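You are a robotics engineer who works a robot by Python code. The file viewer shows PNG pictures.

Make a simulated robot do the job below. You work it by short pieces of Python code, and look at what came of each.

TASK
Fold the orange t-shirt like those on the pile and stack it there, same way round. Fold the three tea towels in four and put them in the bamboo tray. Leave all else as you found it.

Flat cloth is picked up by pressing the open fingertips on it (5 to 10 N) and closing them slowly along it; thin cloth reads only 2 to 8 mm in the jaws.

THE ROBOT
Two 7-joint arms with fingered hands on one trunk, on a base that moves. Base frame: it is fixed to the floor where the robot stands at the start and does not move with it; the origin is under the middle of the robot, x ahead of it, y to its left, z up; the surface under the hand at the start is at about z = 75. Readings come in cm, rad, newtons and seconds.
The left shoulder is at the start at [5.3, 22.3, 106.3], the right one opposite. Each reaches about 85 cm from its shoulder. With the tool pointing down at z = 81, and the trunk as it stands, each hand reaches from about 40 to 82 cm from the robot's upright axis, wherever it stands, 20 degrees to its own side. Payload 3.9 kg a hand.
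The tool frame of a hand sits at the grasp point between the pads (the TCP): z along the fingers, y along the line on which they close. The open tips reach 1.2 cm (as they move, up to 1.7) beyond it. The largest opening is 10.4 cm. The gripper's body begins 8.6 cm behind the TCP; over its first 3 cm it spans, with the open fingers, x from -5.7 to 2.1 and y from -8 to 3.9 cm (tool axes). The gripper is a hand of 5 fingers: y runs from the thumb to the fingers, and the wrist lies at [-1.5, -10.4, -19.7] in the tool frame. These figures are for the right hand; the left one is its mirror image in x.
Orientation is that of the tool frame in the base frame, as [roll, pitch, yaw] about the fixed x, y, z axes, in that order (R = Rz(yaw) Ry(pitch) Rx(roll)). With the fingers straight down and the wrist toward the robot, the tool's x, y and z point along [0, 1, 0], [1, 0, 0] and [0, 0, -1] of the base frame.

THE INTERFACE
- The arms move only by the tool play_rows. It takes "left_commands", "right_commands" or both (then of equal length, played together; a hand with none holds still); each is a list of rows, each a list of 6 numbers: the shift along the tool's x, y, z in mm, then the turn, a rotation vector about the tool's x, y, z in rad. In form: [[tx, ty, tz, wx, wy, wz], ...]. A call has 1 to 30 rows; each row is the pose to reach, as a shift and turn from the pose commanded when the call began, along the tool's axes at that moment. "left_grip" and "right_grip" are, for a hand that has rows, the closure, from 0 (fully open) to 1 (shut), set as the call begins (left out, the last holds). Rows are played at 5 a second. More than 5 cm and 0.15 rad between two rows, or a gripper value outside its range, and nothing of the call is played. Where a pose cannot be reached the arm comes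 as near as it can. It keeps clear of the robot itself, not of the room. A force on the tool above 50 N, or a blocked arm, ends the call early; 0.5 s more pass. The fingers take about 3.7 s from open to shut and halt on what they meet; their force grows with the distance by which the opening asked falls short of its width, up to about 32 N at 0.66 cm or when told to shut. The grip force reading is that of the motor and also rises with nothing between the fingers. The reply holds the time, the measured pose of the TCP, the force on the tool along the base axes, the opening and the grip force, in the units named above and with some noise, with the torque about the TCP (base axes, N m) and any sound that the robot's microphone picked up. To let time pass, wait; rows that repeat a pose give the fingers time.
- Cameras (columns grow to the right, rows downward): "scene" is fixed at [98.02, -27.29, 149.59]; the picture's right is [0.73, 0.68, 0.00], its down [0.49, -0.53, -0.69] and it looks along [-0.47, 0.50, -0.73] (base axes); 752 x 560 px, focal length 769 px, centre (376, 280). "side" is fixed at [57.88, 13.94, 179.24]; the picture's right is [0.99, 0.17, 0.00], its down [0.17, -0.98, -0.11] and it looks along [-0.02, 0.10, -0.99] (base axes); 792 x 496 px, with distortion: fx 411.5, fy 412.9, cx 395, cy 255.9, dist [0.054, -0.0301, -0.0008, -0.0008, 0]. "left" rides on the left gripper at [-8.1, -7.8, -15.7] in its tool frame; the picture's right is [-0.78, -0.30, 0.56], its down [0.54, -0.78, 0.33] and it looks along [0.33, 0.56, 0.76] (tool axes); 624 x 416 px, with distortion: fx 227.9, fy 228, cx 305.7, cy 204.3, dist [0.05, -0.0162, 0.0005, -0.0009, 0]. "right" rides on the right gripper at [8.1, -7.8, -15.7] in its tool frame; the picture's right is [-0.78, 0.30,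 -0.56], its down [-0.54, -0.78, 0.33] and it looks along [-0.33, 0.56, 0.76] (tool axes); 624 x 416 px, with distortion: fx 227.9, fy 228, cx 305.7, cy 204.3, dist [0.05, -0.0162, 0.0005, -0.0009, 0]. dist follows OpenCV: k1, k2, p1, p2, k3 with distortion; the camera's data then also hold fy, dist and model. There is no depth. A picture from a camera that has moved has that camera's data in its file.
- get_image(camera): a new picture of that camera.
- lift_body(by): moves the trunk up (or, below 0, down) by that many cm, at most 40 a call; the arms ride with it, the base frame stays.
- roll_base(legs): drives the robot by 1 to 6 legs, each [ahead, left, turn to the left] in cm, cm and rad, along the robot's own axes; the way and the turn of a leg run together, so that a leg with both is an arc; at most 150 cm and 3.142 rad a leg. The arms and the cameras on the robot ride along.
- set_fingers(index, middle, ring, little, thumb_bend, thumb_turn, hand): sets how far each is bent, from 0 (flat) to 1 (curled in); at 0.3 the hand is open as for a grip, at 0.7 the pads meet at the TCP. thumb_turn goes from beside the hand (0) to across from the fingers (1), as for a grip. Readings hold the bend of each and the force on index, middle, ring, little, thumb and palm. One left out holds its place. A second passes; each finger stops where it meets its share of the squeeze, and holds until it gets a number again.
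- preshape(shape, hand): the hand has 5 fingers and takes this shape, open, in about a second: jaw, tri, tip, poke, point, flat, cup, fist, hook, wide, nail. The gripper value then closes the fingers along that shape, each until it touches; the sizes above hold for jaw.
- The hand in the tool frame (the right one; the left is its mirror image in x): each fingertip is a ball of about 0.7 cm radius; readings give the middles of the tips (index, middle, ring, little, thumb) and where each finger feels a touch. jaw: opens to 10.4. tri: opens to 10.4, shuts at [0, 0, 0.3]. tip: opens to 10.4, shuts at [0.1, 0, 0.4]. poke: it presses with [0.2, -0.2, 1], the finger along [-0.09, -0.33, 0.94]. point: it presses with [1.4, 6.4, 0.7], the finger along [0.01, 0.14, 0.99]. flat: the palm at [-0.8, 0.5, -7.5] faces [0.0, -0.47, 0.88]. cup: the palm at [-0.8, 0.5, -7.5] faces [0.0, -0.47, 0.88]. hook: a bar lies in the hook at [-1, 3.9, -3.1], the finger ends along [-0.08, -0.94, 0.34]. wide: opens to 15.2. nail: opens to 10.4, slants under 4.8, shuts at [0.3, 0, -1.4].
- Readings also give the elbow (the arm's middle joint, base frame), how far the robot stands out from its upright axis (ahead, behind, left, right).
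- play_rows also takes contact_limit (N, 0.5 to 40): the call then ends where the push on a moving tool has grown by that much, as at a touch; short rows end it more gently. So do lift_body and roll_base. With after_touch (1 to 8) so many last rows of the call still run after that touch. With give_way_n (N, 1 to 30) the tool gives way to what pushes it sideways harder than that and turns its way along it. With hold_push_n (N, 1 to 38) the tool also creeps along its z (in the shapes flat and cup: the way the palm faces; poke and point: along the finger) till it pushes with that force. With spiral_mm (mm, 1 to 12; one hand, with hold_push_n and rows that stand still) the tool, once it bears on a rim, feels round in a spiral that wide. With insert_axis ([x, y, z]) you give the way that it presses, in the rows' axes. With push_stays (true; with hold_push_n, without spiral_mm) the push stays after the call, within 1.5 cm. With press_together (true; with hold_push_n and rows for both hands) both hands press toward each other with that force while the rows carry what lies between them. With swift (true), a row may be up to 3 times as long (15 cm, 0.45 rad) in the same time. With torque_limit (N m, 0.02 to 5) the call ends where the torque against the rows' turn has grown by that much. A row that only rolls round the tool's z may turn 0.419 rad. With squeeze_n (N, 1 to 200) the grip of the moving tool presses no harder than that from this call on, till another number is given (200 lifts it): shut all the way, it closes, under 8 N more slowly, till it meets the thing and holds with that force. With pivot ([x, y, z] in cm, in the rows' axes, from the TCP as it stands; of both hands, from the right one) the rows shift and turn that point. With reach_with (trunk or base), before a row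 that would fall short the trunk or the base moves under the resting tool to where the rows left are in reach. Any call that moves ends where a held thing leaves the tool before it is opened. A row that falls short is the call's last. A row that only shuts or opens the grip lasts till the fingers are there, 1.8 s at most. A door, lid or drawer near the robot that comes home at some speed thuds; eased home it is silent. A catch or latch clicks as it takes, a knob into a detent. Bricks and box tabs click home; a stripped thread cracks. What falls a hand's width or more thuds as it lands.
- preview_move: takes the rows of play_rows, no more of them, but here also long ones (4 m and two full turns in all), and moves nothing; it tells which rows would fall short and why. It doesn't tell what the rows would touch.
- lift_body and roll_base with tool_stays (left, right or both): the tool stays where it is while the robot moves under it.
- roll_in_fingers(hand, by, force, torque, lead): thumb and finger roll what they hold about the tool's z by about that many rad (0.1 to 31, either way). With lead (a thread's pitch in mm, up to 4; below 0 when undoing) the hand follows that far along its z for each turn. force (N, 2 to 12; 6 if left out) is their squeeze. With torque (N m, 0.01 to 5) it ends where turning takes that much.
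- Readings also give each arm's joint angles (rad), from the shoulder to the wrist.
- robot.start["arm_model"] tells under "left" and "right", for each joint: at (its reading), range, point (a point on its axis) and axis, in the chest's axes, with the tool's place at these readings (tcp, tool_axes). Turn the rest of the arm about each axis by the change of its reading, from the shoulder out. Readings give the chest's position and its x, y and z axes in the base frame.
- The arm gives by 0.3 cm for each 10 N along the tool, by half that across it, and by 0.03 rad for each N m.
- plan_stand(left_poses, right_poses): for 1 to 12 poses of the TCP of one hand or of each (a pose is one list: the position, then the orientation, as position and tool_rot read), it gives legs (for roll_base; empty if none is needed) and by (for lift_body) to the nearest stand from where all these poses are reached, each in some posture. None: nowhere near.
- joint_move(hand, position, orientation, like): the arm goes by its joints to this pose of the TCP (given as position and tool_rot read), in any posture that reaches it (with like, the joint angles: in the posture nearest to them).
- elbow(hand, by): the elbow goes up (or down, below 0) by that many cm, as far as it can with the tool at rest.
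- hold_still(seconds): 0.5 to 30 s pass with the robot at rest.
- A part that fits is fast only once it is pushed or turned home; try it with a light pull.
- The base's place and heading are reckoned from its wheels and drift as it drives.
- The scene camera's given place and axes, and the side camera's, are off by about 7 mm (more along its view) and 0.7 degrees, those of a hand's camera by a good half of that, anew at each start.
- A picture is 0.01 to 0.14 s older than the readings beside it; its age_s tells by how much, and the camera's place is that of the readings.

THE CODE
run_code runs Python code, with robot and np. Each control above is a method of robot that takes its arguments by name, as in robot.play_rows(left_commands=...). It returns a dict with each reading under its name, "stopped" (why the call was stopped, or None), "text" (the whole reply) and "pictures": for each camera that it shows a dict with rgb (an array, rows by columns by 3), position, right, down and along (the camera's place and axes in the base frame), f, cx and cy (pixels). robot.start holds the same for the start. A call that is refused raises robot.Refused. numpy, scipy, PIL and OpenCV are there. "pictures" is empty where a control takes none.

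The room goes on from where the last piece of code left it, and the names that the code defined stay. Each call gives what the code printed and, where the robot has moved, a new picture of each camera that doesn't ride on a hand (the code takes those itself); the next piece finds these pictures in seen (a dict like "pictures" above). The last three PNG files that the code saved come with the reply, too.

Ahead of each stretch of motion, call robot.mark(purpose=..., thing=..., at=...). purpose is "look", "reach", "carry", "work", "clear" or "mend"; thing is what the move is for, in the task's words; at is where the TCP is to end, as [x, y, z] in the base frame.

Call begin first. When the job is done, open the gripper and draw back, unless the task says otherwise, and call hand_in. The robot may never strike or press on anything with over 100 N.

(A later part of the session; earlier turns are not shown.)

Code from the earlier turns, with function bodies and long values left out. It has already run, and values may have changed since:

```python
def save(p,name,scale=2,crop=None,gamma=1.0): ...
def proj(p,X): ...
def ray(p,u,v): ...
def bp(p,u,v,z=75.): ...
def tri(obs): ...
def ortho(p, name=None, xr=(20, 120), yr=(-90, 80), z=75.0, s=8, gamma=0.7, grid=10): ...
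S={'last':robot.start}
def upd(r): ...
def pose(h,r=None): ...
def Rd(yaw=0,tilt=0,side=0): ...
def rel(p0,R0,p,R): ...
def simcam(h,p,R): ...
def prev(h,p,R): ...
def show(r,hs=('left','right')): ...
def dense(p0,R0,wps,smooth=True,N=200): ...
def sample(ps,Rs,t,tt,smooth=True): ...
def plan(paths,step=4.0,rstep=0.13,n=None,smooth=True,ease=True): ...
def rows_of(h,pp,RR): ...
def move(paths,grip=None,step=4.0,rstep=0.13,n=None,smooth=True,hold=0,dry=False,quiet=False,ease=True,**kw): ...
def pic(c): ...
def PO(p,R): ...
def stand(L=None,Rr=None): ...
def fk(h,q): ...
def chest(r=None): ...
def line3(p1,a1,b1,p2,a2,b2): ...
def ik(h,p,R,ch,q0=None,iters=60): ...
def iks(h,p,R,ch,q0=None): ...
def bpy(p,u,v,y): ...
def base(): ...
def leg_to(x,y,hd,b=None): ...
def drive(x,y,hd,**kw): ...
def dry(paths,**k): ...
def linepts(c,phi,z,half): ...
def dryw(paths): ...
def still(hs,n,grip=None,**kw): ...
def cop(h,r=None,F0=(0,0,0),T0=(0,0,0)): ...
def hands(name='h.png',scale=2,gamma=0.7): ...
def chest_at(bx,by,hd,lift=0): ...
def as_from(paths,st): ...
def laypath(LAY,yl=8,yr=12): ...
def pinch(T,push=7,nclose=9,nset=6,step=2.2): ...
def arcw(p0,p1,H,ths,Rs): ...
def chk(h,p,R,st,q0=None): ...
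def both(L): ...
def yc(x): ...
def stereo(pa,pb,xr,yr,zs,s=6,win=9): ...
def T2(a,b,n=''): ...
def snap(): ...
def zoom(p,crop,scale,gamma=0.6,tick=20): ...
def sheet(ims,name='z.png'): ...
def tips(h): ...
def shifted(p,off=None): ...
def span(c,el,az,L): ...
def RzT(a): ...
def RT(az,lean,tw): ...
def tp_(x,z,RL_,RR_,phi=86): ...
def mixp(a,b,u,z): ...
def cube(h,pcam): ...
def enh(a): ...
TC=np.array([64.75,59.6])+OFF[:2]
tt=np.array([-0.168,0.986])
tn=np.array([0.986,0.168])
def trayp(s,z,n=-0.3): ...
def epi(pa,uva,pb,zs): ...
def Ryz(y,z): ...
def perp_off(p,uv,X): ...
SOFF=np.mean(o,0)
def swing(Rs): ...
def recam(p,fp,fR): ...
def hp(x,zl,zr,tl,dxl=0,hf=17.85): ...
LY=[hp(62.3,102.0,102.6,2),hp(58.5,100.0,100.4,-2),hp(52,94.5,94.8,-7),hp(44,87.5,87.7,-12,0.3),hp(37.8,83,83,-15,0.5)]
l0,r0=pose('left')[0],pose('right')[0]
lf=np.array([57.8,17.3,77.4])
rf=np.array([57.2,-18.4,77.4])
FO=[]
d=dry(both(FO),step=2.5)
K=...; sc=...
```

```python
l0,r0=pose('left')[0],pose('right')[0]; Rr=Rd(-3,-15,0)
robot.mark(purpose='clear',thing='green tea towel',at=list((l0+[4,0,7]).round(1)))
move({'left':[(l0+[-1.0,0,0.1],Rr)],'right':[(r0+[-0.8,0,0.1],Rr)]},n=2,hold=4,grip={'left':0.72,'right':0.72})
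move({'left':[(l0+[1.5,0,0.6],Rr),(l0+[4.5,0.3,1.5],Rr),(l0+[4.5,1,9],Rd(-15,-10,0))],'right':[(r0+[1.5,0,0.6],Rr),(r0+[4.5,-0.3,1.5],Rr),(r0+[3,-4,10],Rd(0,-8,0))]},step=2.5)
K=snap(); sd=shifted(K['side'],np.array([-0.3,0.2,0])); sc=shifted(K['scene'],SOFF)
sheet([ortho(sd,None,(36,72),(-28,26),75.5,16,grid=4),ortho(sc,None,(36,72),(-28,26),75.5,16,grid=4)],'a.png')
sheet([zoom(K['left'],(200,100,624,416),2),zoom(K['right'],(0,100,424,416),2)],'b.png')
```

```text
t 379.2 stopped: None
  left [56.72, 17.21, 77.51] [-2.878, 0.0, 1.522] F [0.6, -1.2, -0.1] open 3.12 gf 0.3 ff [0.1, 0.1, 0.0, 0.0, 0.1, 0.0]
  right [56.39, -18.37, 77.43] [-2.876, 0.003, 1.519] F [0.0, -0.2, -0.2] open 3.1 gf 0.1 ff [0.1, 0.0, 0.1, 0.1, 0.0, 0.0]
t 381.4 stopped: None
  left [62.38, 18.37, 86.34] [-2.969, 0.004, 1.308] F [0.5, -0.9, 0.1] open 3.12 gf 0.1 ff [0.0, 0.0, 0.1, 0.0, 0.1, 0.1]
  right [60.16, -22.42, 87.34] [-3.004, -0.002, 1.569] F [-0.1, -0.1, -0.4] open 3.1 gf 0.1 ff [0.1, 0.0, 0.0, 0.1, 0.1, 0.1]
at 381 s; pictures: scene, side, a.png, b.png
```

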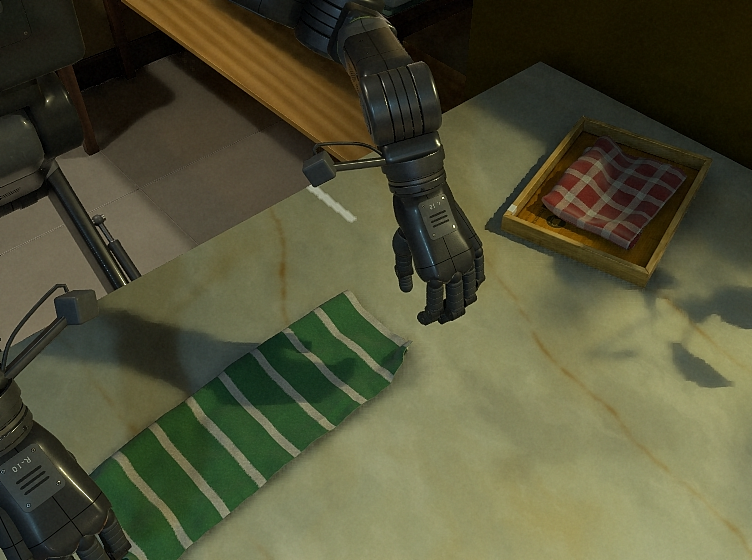

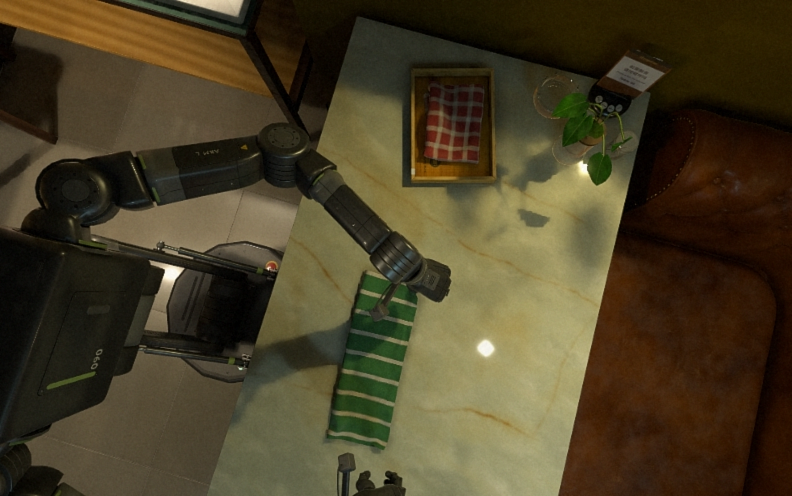

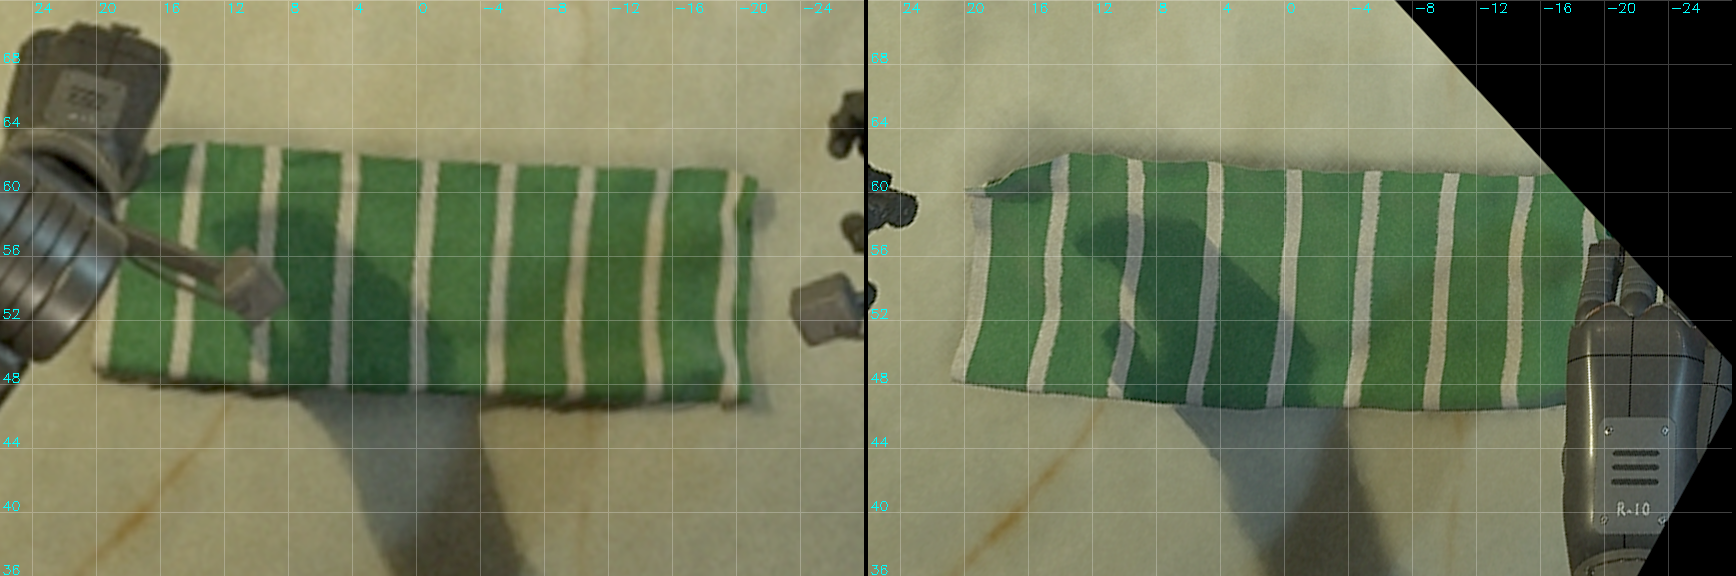

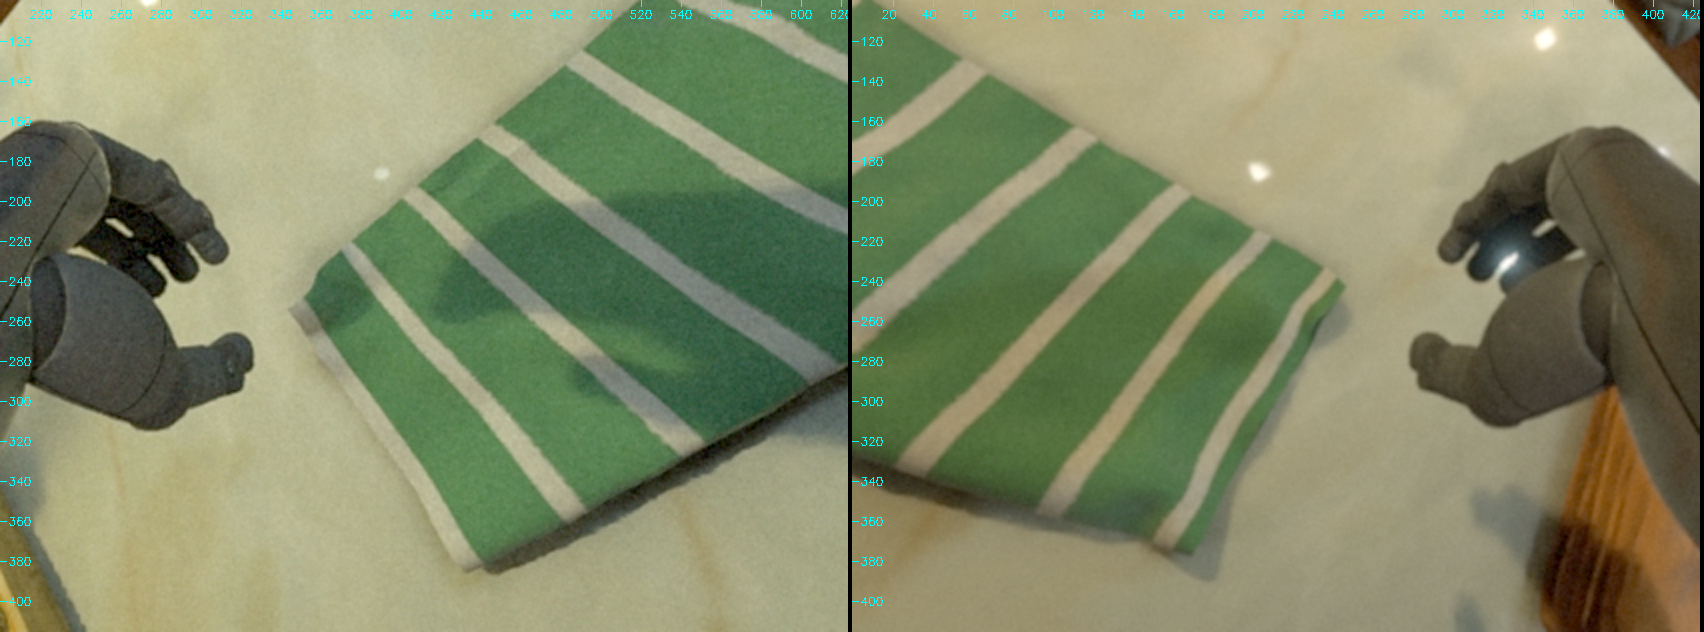

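```python
Rm_=Rd(-92.5,-1,2); pm=np.array([54.3,-0.7])
P={'left':[(np.array([58,8,86.5]),Rd(-58,-5,1)),(np.r_[pm+[0.1,0.3],80.5],Rm_)],'right':[(np.array([55,-27,93.]),Rd(0,-4,0)),(np.array([49,-30,97.]),Rd(0,0,0))]}
d=dry(P); print(d)
if 'every' in d:
    robot.mark(purpose='reach',thing='green tea towel, middle of the strip',at=[*pm,76.6])
    move(P,grip={'left':0.6})
    K=snap()
    sheet([ortho(K['left'],None,(42,68),(-16,12),75.6,30,grid=2)],'a.png')
    print(tips('left'))
```

```text
[13] every row is in reach
t 385.1 stopped: None
  left [54.34, -0.37, 80.38] [-3.119, -0.037, -0.044] F [0.7, -0.5, 0.5] open 4.2 gf 0.1 ff [0.1, 0.0, 0.0, 0.0, 0.0, 0.1]
  right [48.95, -30.09, 97.03] [-3.136, 0.0, 1.573] F [0.0, -0.3, -0.2] open 3.1 gf 0.1 ff [0.1, 0.0, 0.0, 0.0, 0.0, 0.0]
[[53.61578817 -3.13084025 79.88423965]
 [55.35263898 -3.18797516 79.97902829]
 [56.92036697 -3.39545914 80.40456248]
 [58.43922617 -3.55951718 81.65993162]
 [54.50303846  2.46139806 80.1552702 ]]
at 385 s; pictures: scene, side, a.png
```

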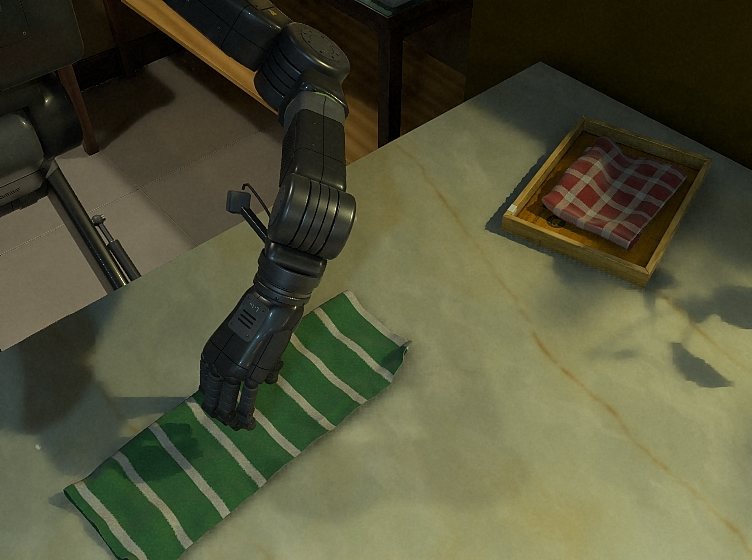

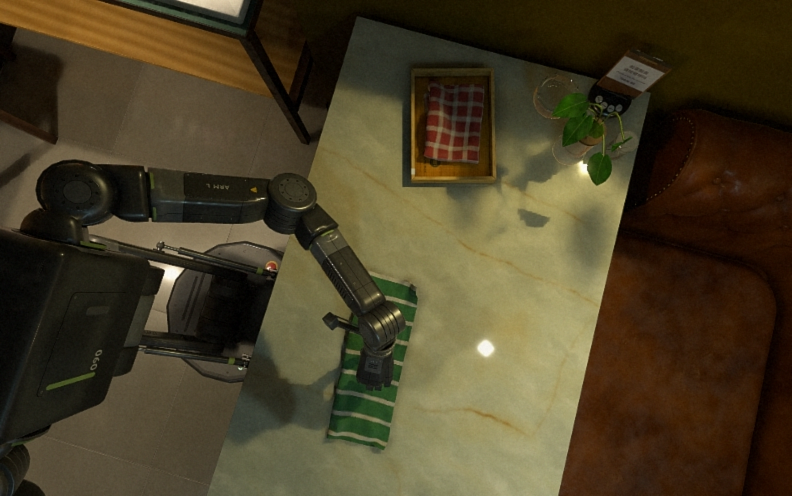

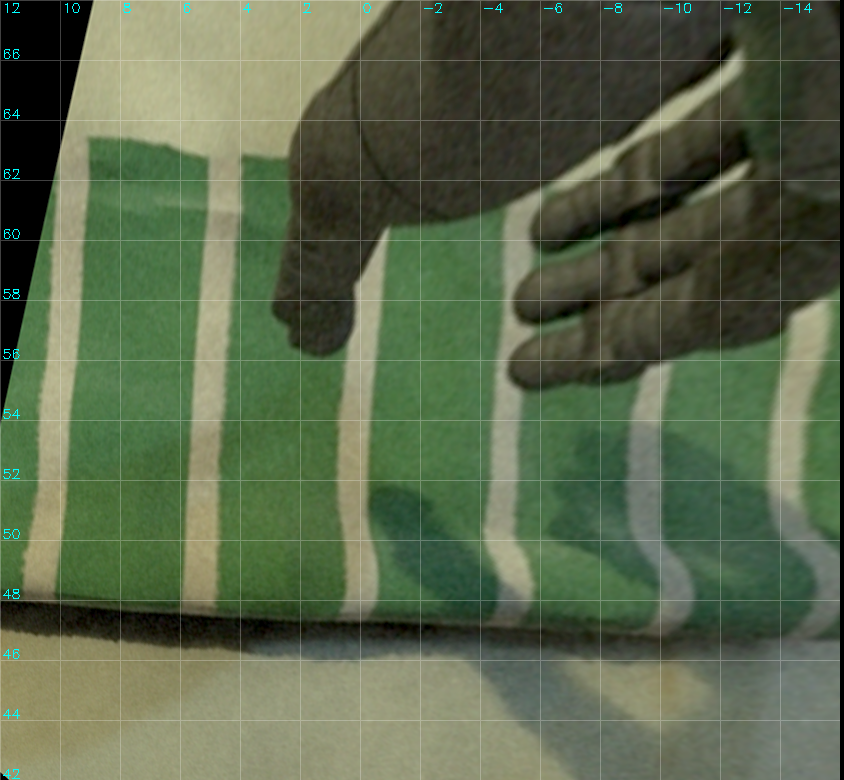

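```python
r=pinch({'left':(np.array([54.3,-0.5,77.5]),Rm_)},push=7,nclose=10,nset=6)
if not r['stopped'] and r.get('left_grip force',r.get('left_grip_force',32))>15:
    robot.mark(purpose='work',thing='green tea towel, second fold',at=[54.3,-0.5,100])
    move({'left':[(np.array([54.3,-0.5,88.]),Rd(-91,-5,2)),(np.array([54.3,-0.5,100.]),Rd(-86,-14,2))]},step=2.5,hold=2)
K=snap()
sheet([zoom(K['left'],(200,100,520,416),2.6),zoom(K['scene'],(100,200,380,500),2.8),zoom(K['right'],(0,0,320,300),2)],'a.png')
print([k for k in r if 'grip' in k])
```

```text
t 387.6 stopped: None
  left [54.33, -0.58, 76.35] [-3.133, -0.031, -0.046] F [-0.5, 0.0, 7.9] open 4.16 gf 0.0 ff [0.1, 0.0, 0.0, 0.1, 0.1, 0.0]
  cop left [-2.   1.9 -0.1]
t 392.2 stopped: None
  left [54.34, -0.52, 75.9] [-3.124, -0.03, -0.042] F [0.1, -0.6, 2.8] open 0.0 gf 32.3 ff [0.1, 0.0, 0.0, 0.1, 0.1, 0.0]
t 395.3 stopped: None
  left [54.24, -0.47, 99.95] [-2.899, -0.037, 0.061] F [0.3, -0.3, 0.8] open 0.0 gf 2.1 ff [0.0, 0.0, 0.0, 0.0, 0.0, 0.1]
[]
at 395 s; pictures: scene, side
```

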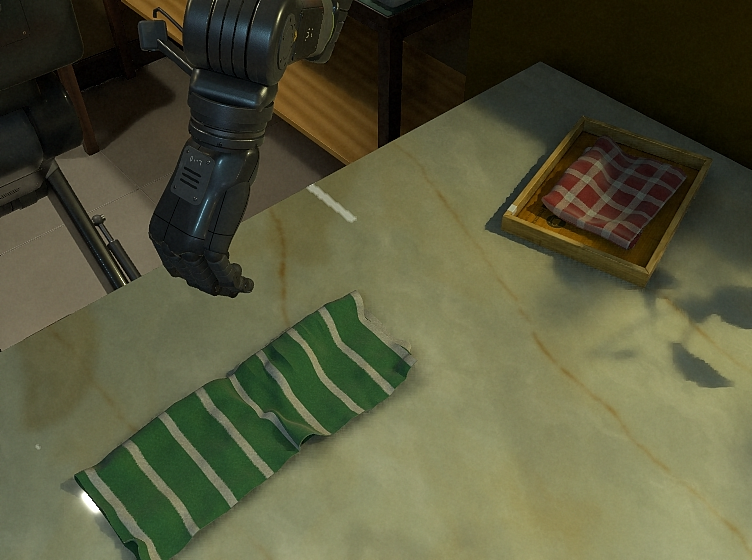

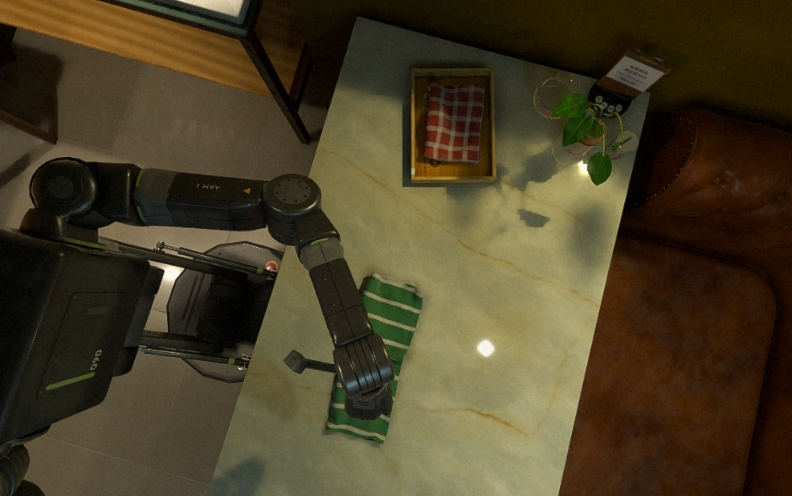

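```python
K=snap(); sd=shifted(K['side'],np.array([-0.3,0.2,0])); sc=shifted(K['scene'],SOFF)
sheet([ortho(K['left'],None,(40,70),(-26,24),75.6,17,grid=4),ortho(sc,None,(40,70),(-26,24),75.6,17,grid=4)],'a2.png')
sheet([zoom(K['scene'],(50,270,430,560),4.4)],'b2.png')
print(S['last']['text'])
```

```text
time: 395.3
left_position: [54.24, -0.47, 99.95]
left_tool_rot: [-2.899, -0.037, 0.061]
left_ft_force: [0.3, -0.3, 0.8]
left_mean force: [0.15, -0.21, 0.92]
left_ft_torque: [0.08, 0.04, -0.03]
left_opening: 0.0
left_finger_force: 2.1
left_shape: jaw
left_bend: [0.67, 0.73, 0.71, 0.71, 0.7, 1.0]
left_finger forces: [0.0, 0.0, 0.0, 0.0, 0.0, 0.1]
left_fingertips: [[-1.13, 1.31, 0.28], [1.09, -0.31, 0.01], [2.68, 0.38, -0.02], [4.2, 0.56, -1.23], [0.05, 0.94, -0.17]]
left_joint angles: [1.459, 0.272, -0.981, 1.278, 1.395, -1.653, -0.51]
left_elbow: [37.1, 26.6, 109.2]
right_position: [49.01, -30.03, 97.05]
right_tool_rot: [-3.136, 0.0, 1.573]
right_ft_force: [-0.3, -0.5, -0.4]
right_mean force: [-0.23, -0.28, -0.37]
right_ft_torque: [0.06, -0.07, 0.03]
right_opening: 3.1
right_finger_force: 0.1
right_shape: jaw
right_bend: [0.59, 0.59, 0.59, 0.59, 0.58, 1.0]
right_finger forces: [0.0, 0.0, 0.0, 0.1, 0.0, 0.0]
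right_fingertips: [[0.58, 2.16, 0.44], [-1.12, 2.21, 0.38], [-2.73, 2.21, 0.02], [-4.34, 2.38, -1.22], [-0.08, -2.28, 0.3]]
right_joint angles: [1.136, 0.946, -0.817, 1.95, 0.979, -1.496, 0.693]
right_elbow: [17.1, -49.4, 105.3]
left joints allow a turn about the tool's z of: [0.873, -3.142]
trunk travel left (down, up): [-25.5, 13.6]
robot x, y, heading: [0.12, -0.09, -0.093]
stands out: [61.0, 39.0, 37.0, 56.0]
chest position: [-0.83, 0.26, 114.06]
chest axes: [[0.9936, -0.0888, -0.0695], [0.0891, 0.996, 0.001], [0.0691, -0.0072, 0.9976]]
at 395 s; pictures: a2.png, b2.png
```

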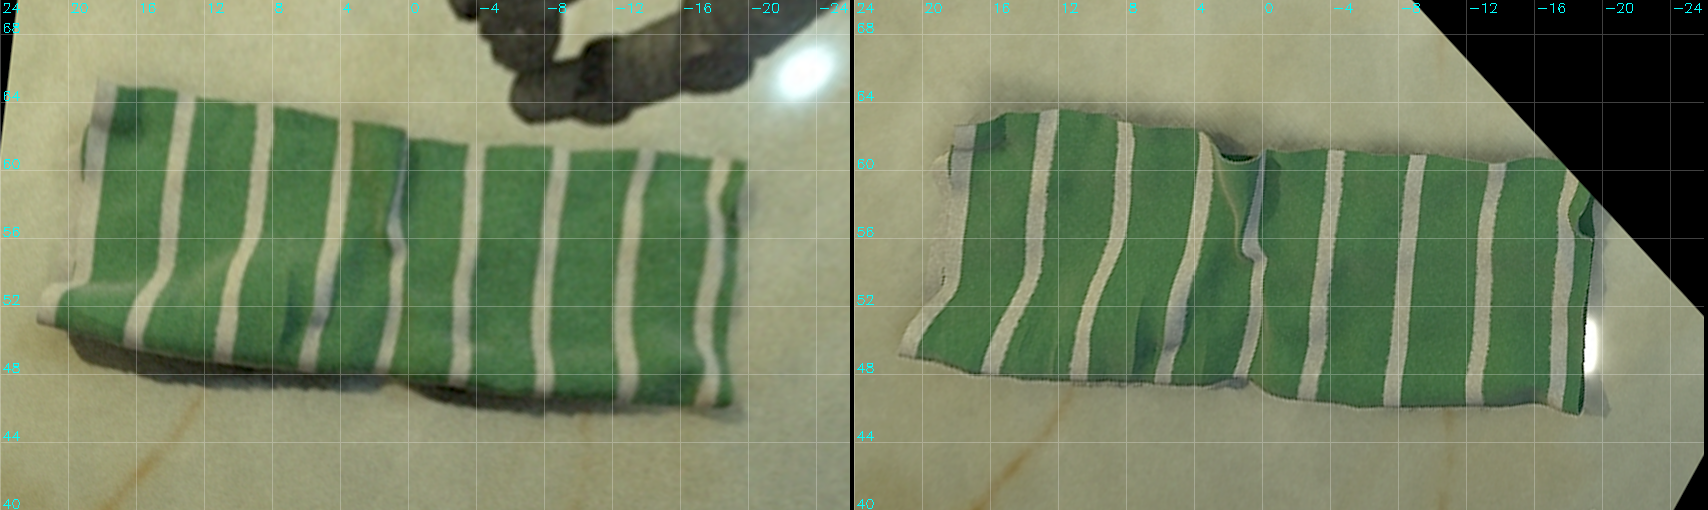

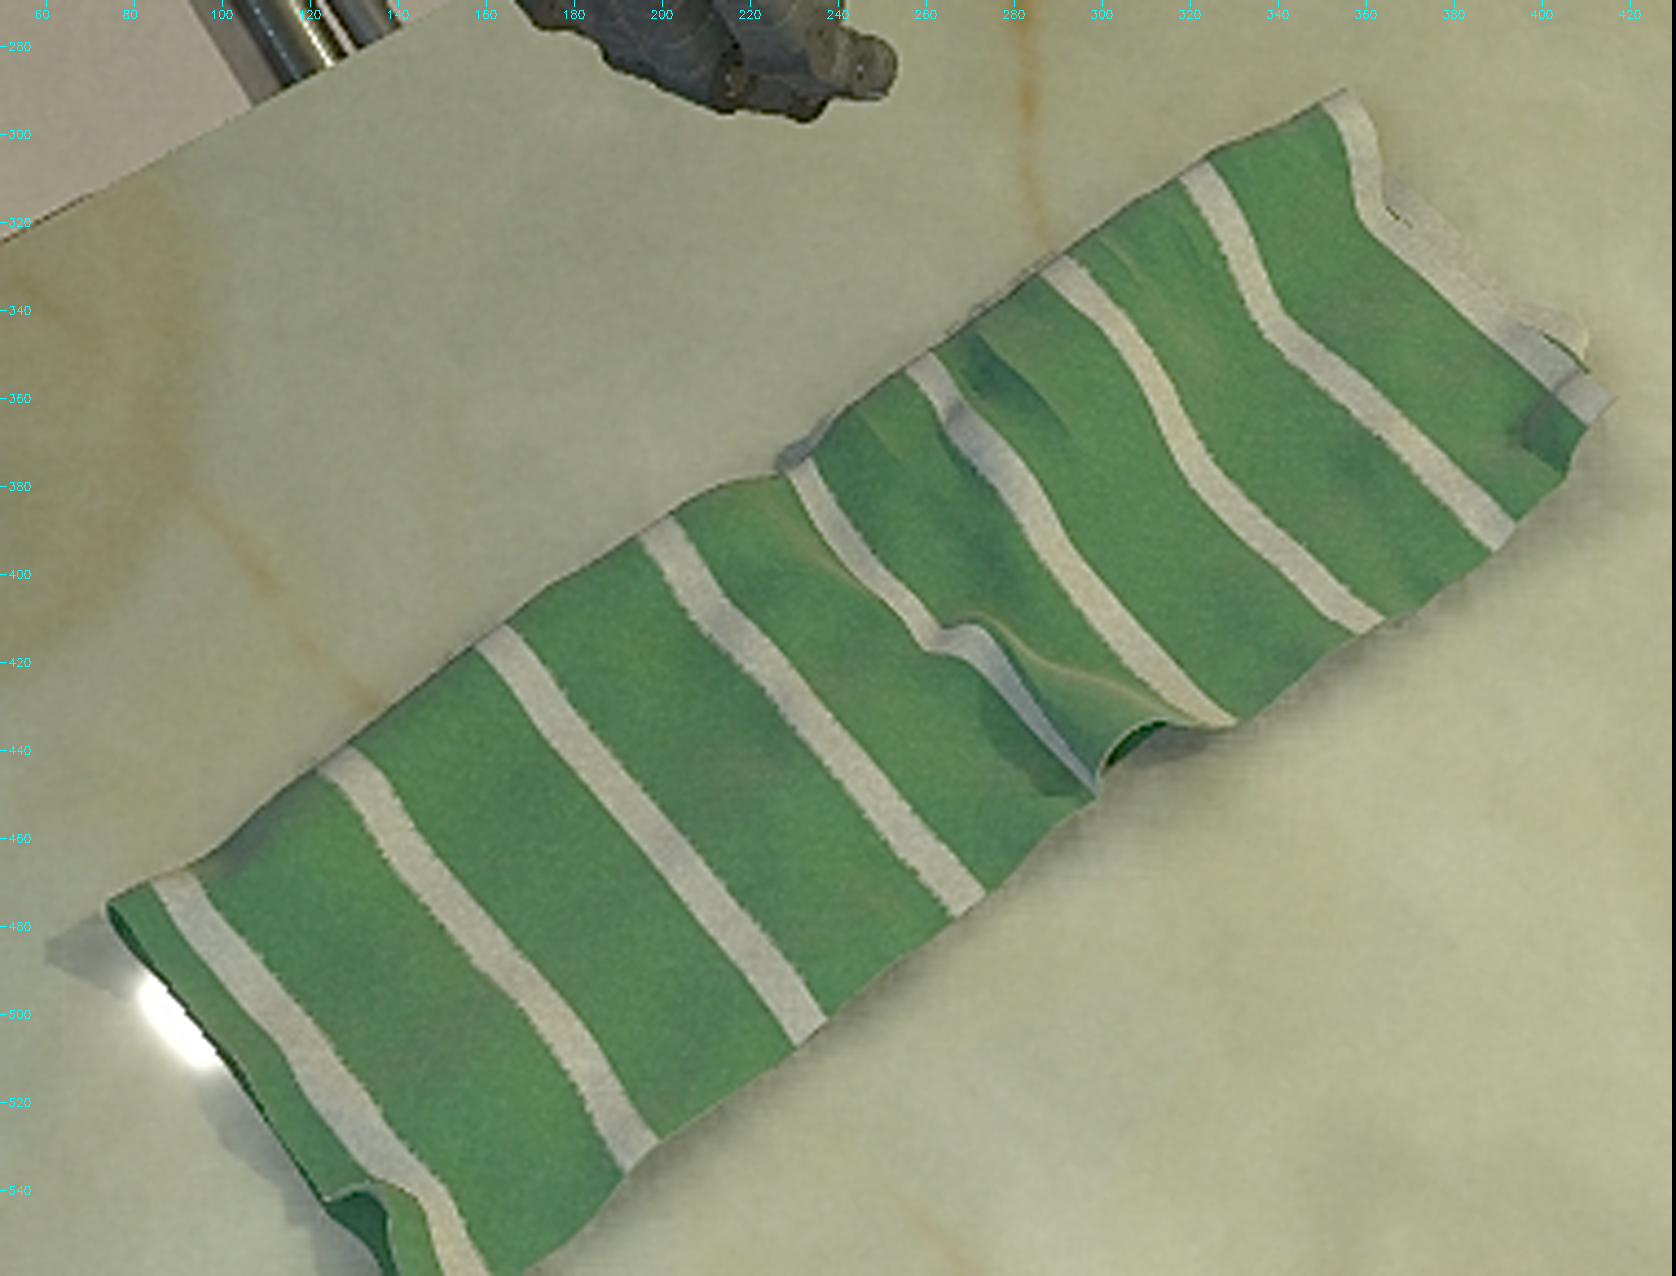

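```python
Rm_=Rd(-94,1,0); pm=np.array([54.6,0.1])
robot.mark(purpose='mend',thing='green tea towel, middle of the strip',at=[*pm,76.4])
r=move({'left':[(np.r_[pm,86],Rd(-92,-3,0.5)),(np.r_[pm,77.7],Rm_)]},grip={'left':0.52},step=2.6)
F0=np.array(r['left_ft_force']);T0=np.array(r['left_ft_torque']); print(F0,T0,r['left_fingertips'])
r=still(['left'],6,hold_push_n=8)
print(cop('left',r,F0,T0),r['left_fingertips'],r['left_bend'],r['left_finger forces'])
K=snap(); sheet([zoom(K['left'],(220,150,440,340),4),zoom(K['scene'],(170,320,370,500),4.2)],'a.png')
```

```text
t 397.9 stopped: None
  left [54.54, 0.17, 77.67] [3.122, -0.002, -0.071] F [0.7, -0.3, 0.2] open 5.05 gf 0.1 ff [0.1, 0.1, 0.0, 0.0, 0.0, 0.0]
[ 0.7 -0.3  0.2] [ 0.05  0.1  -0.06] [[-0.66, 3.23, 0.34], [1.06, 3.17, 0.43], [2.72, 3.16, -0.02], [4.25, 3.41, -1.22], [0.17, -3.26, 0.26]]
t 399.4 stopped: None
  left [54.63, 0.07, 76.29] [3.124, -0.007, -0.07] F [0.4, 0.3, 9.1] open 5.07 gf 0.0 ff [0.1, 0.1, 0.0, 0.0, 0.1, 0.0]
[ 0.1 -2.9 -0. ] [[-0.52, 3.18, 0.43], [1.06, 3.17, 0.43], [2.72, 3.16, -0.02], [4.25, 3.41, -1.22], [0.12, -3.39, 0.28]] [0.51, 0.51, 0.51, 0.51, 0.5, 1.0] [0.1, 0.1, 0.0, 0.0, 0.1, 0.0]
at 400 s; pictures: scene, side, a.png
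```

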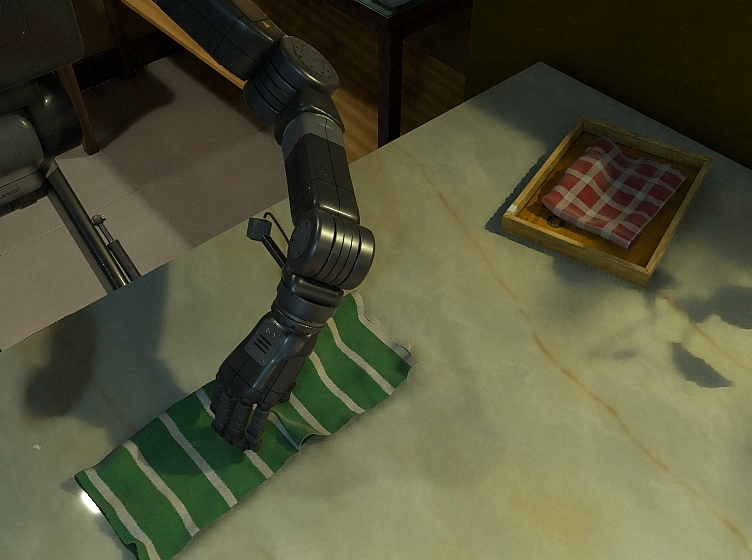

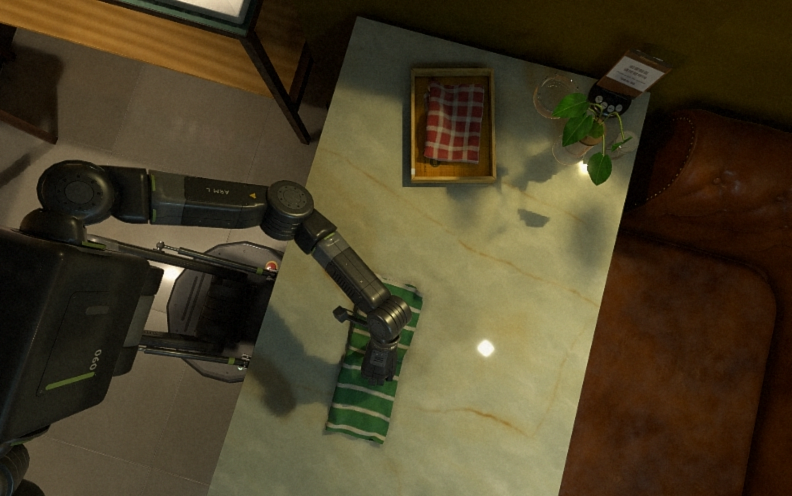

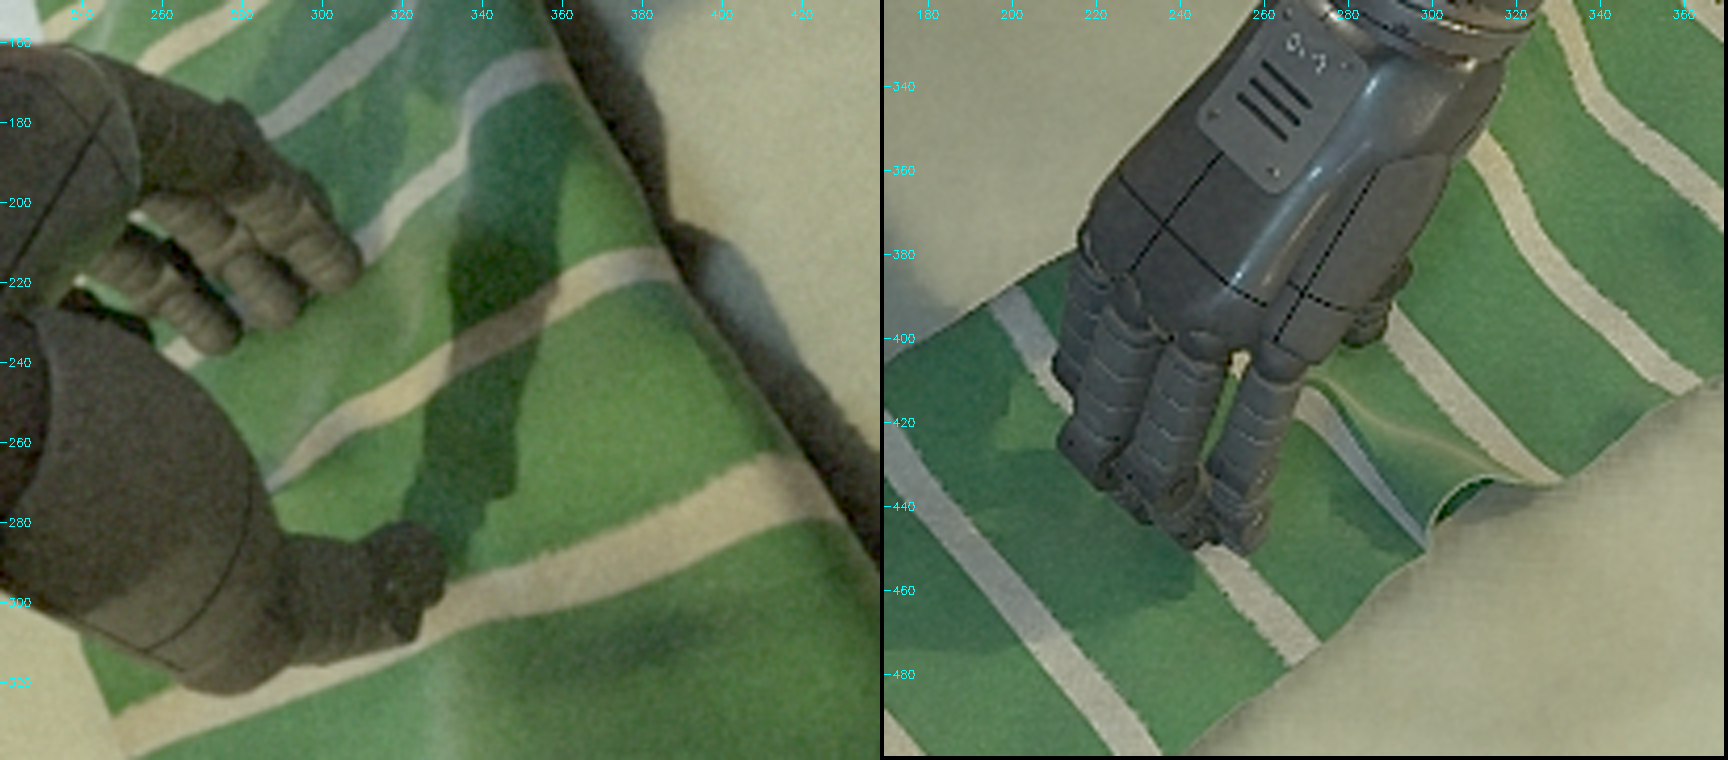

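```python
r=upd(robot.play_rows(left_commands=[[0,0,0,0.017,0,0]]*3,hold_push_n=8)); show(r,['left'])
c_=cop('left',r,F0,T0); print(c_,r['left_fingertips'])
if abs(c_[1])<2.3:
    r=still(['left'],11,grip=1,hold_push_n=8)
    print(cop('left',r,F0,T0),r['left_fingertips'],r['left_bend'])
K=snap(); sheet([zoom(K['left'],(220,150,440,340),4),zoom(K['scene'],(170,320,370,500),4.2)],'a.png')
```

```text
t 400.6 stopped: None
  left [54.68, 0.03, 76.32] [3.138, 0.0, -0.07] F [1.5, 0.5, 8.5] open 5.0 gf 0.1 ff [0.1, 0.0, 0.1, 0.0, 0.0, 0.0]
[ 0.5 -0.4 -0. ] [[-0.52, 3.18, 0.43], [1.06, 3.17, 0.43], [2.72, 3.16, -0.02], [4.25, 3.41, -1.22], [-0.03, -3.24, 0.26]]
t 405.4 stopped: None
  left [54.63, 0.1, 76.47] [3.14, 0.0, -0.071] F [0.7, 1.1, 8.1] open 0.0 gf 32.2 ff [0.0, 0.0, 0.0, 0.1, 0.1, 0.1]
[ 0.3 -1.1 -0. ] [[-0.62, 0.5, 0.51], [0.98, 0.49, 0.38], [2.81, 0.07, 0.0], [4.22, 0.29, -1.22], [0.03, -0.91, 0.31]] [0.68, 0.7, 0.72, 0.72, 0.7, 1.0]
at 405 s; pictures: scene, side, a.png
```

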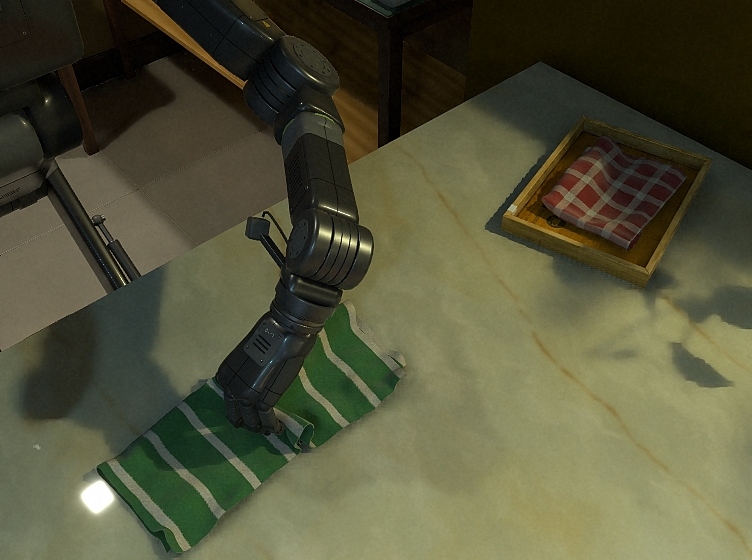

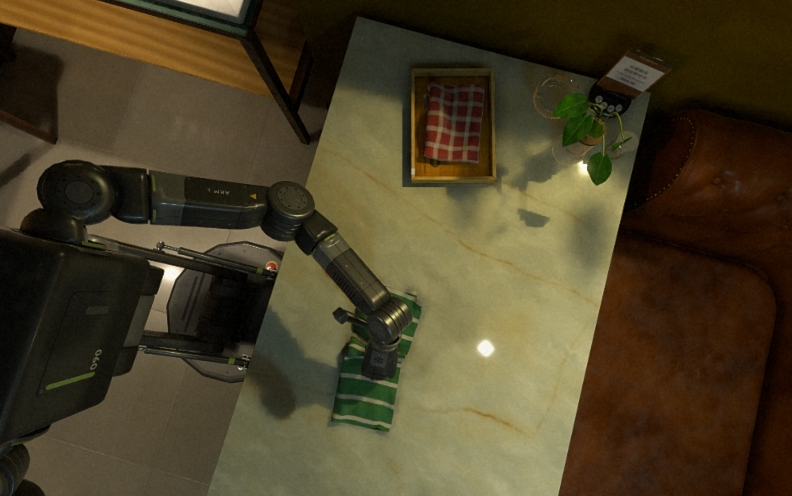

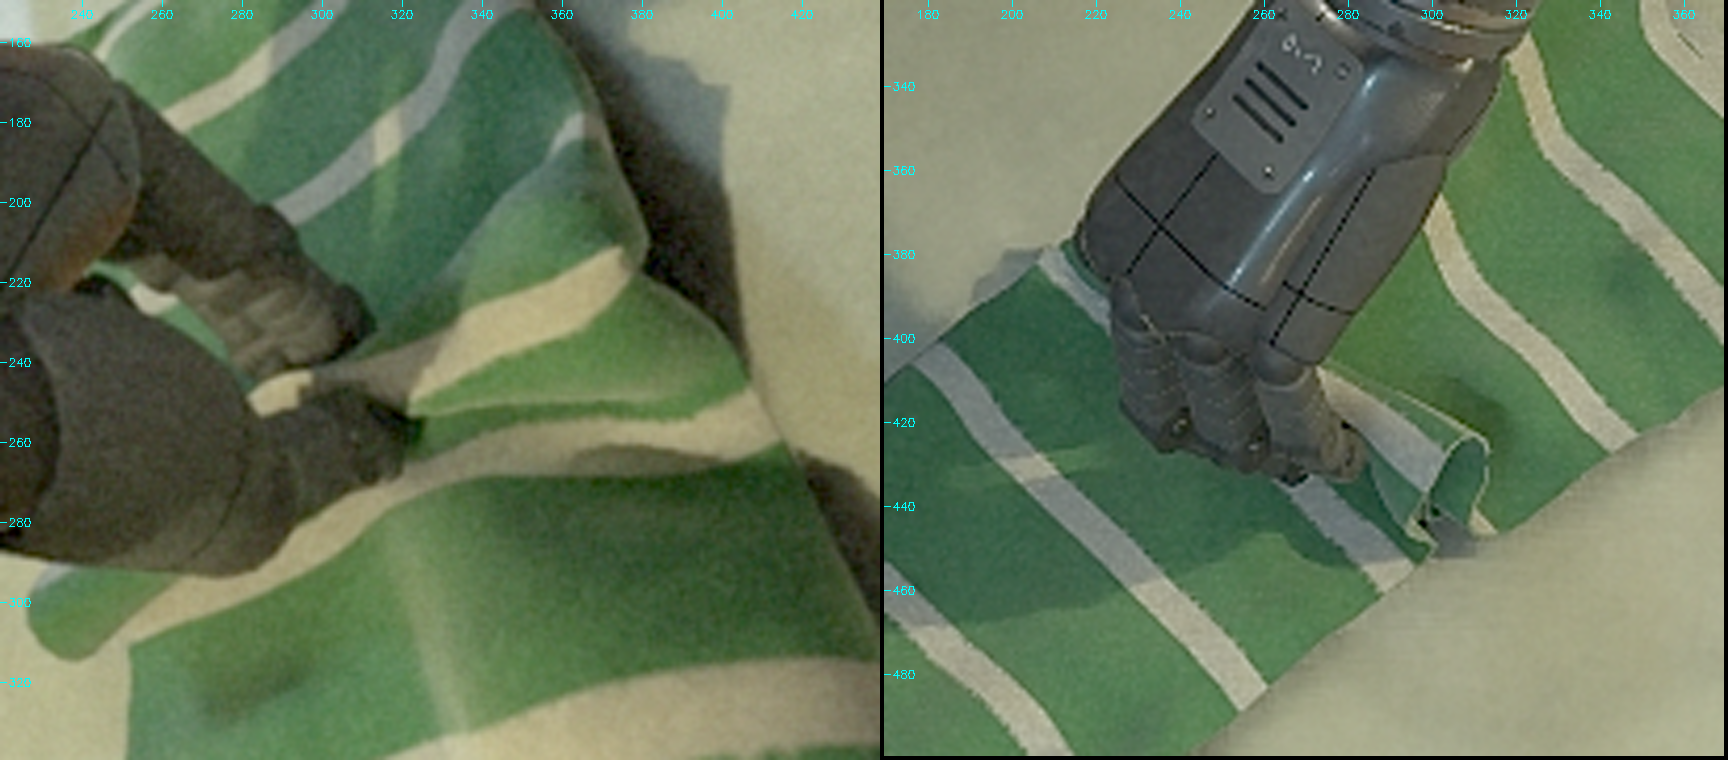

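```python
robot.mark(purpose='work',thing='green tea towel, second fold',at=[54.6,0.1,100])
r=move({'left':[(np.array([54.6,0.1,88.]),Rd(-92,-5,1)),(np.array([54.6,0.1,100.5]),Rd(-86,-14,2))]},step=2.5,hold=2)
K=snap()
sheet([zoom(K['left'],(200,100,520,416),2.6),zoom(K['scene'],(100,200,380,500),2.8)],'a.png')
sheet([zoom(K['right'],(0,0,320,300),3),zoom(K['scene'],(480,90,730,300),4)],'b.png')
print(TC,tt,tn)
```

```text
t 408.2 stopped: None
  left [54.59, 0.06, 100.13] [-2.897, -0.032, 0.062] F [0.0, -0.2, 0.2] open 0.0 gf 32.1 ff [0.0, 0.0, 0.0, 0.0, 0.0, 0.1]
[64.05 60.05] [-0.168  0.986] [0.986 0.168]
at 409 s; pictures: scene, side, a.png, b.png
```

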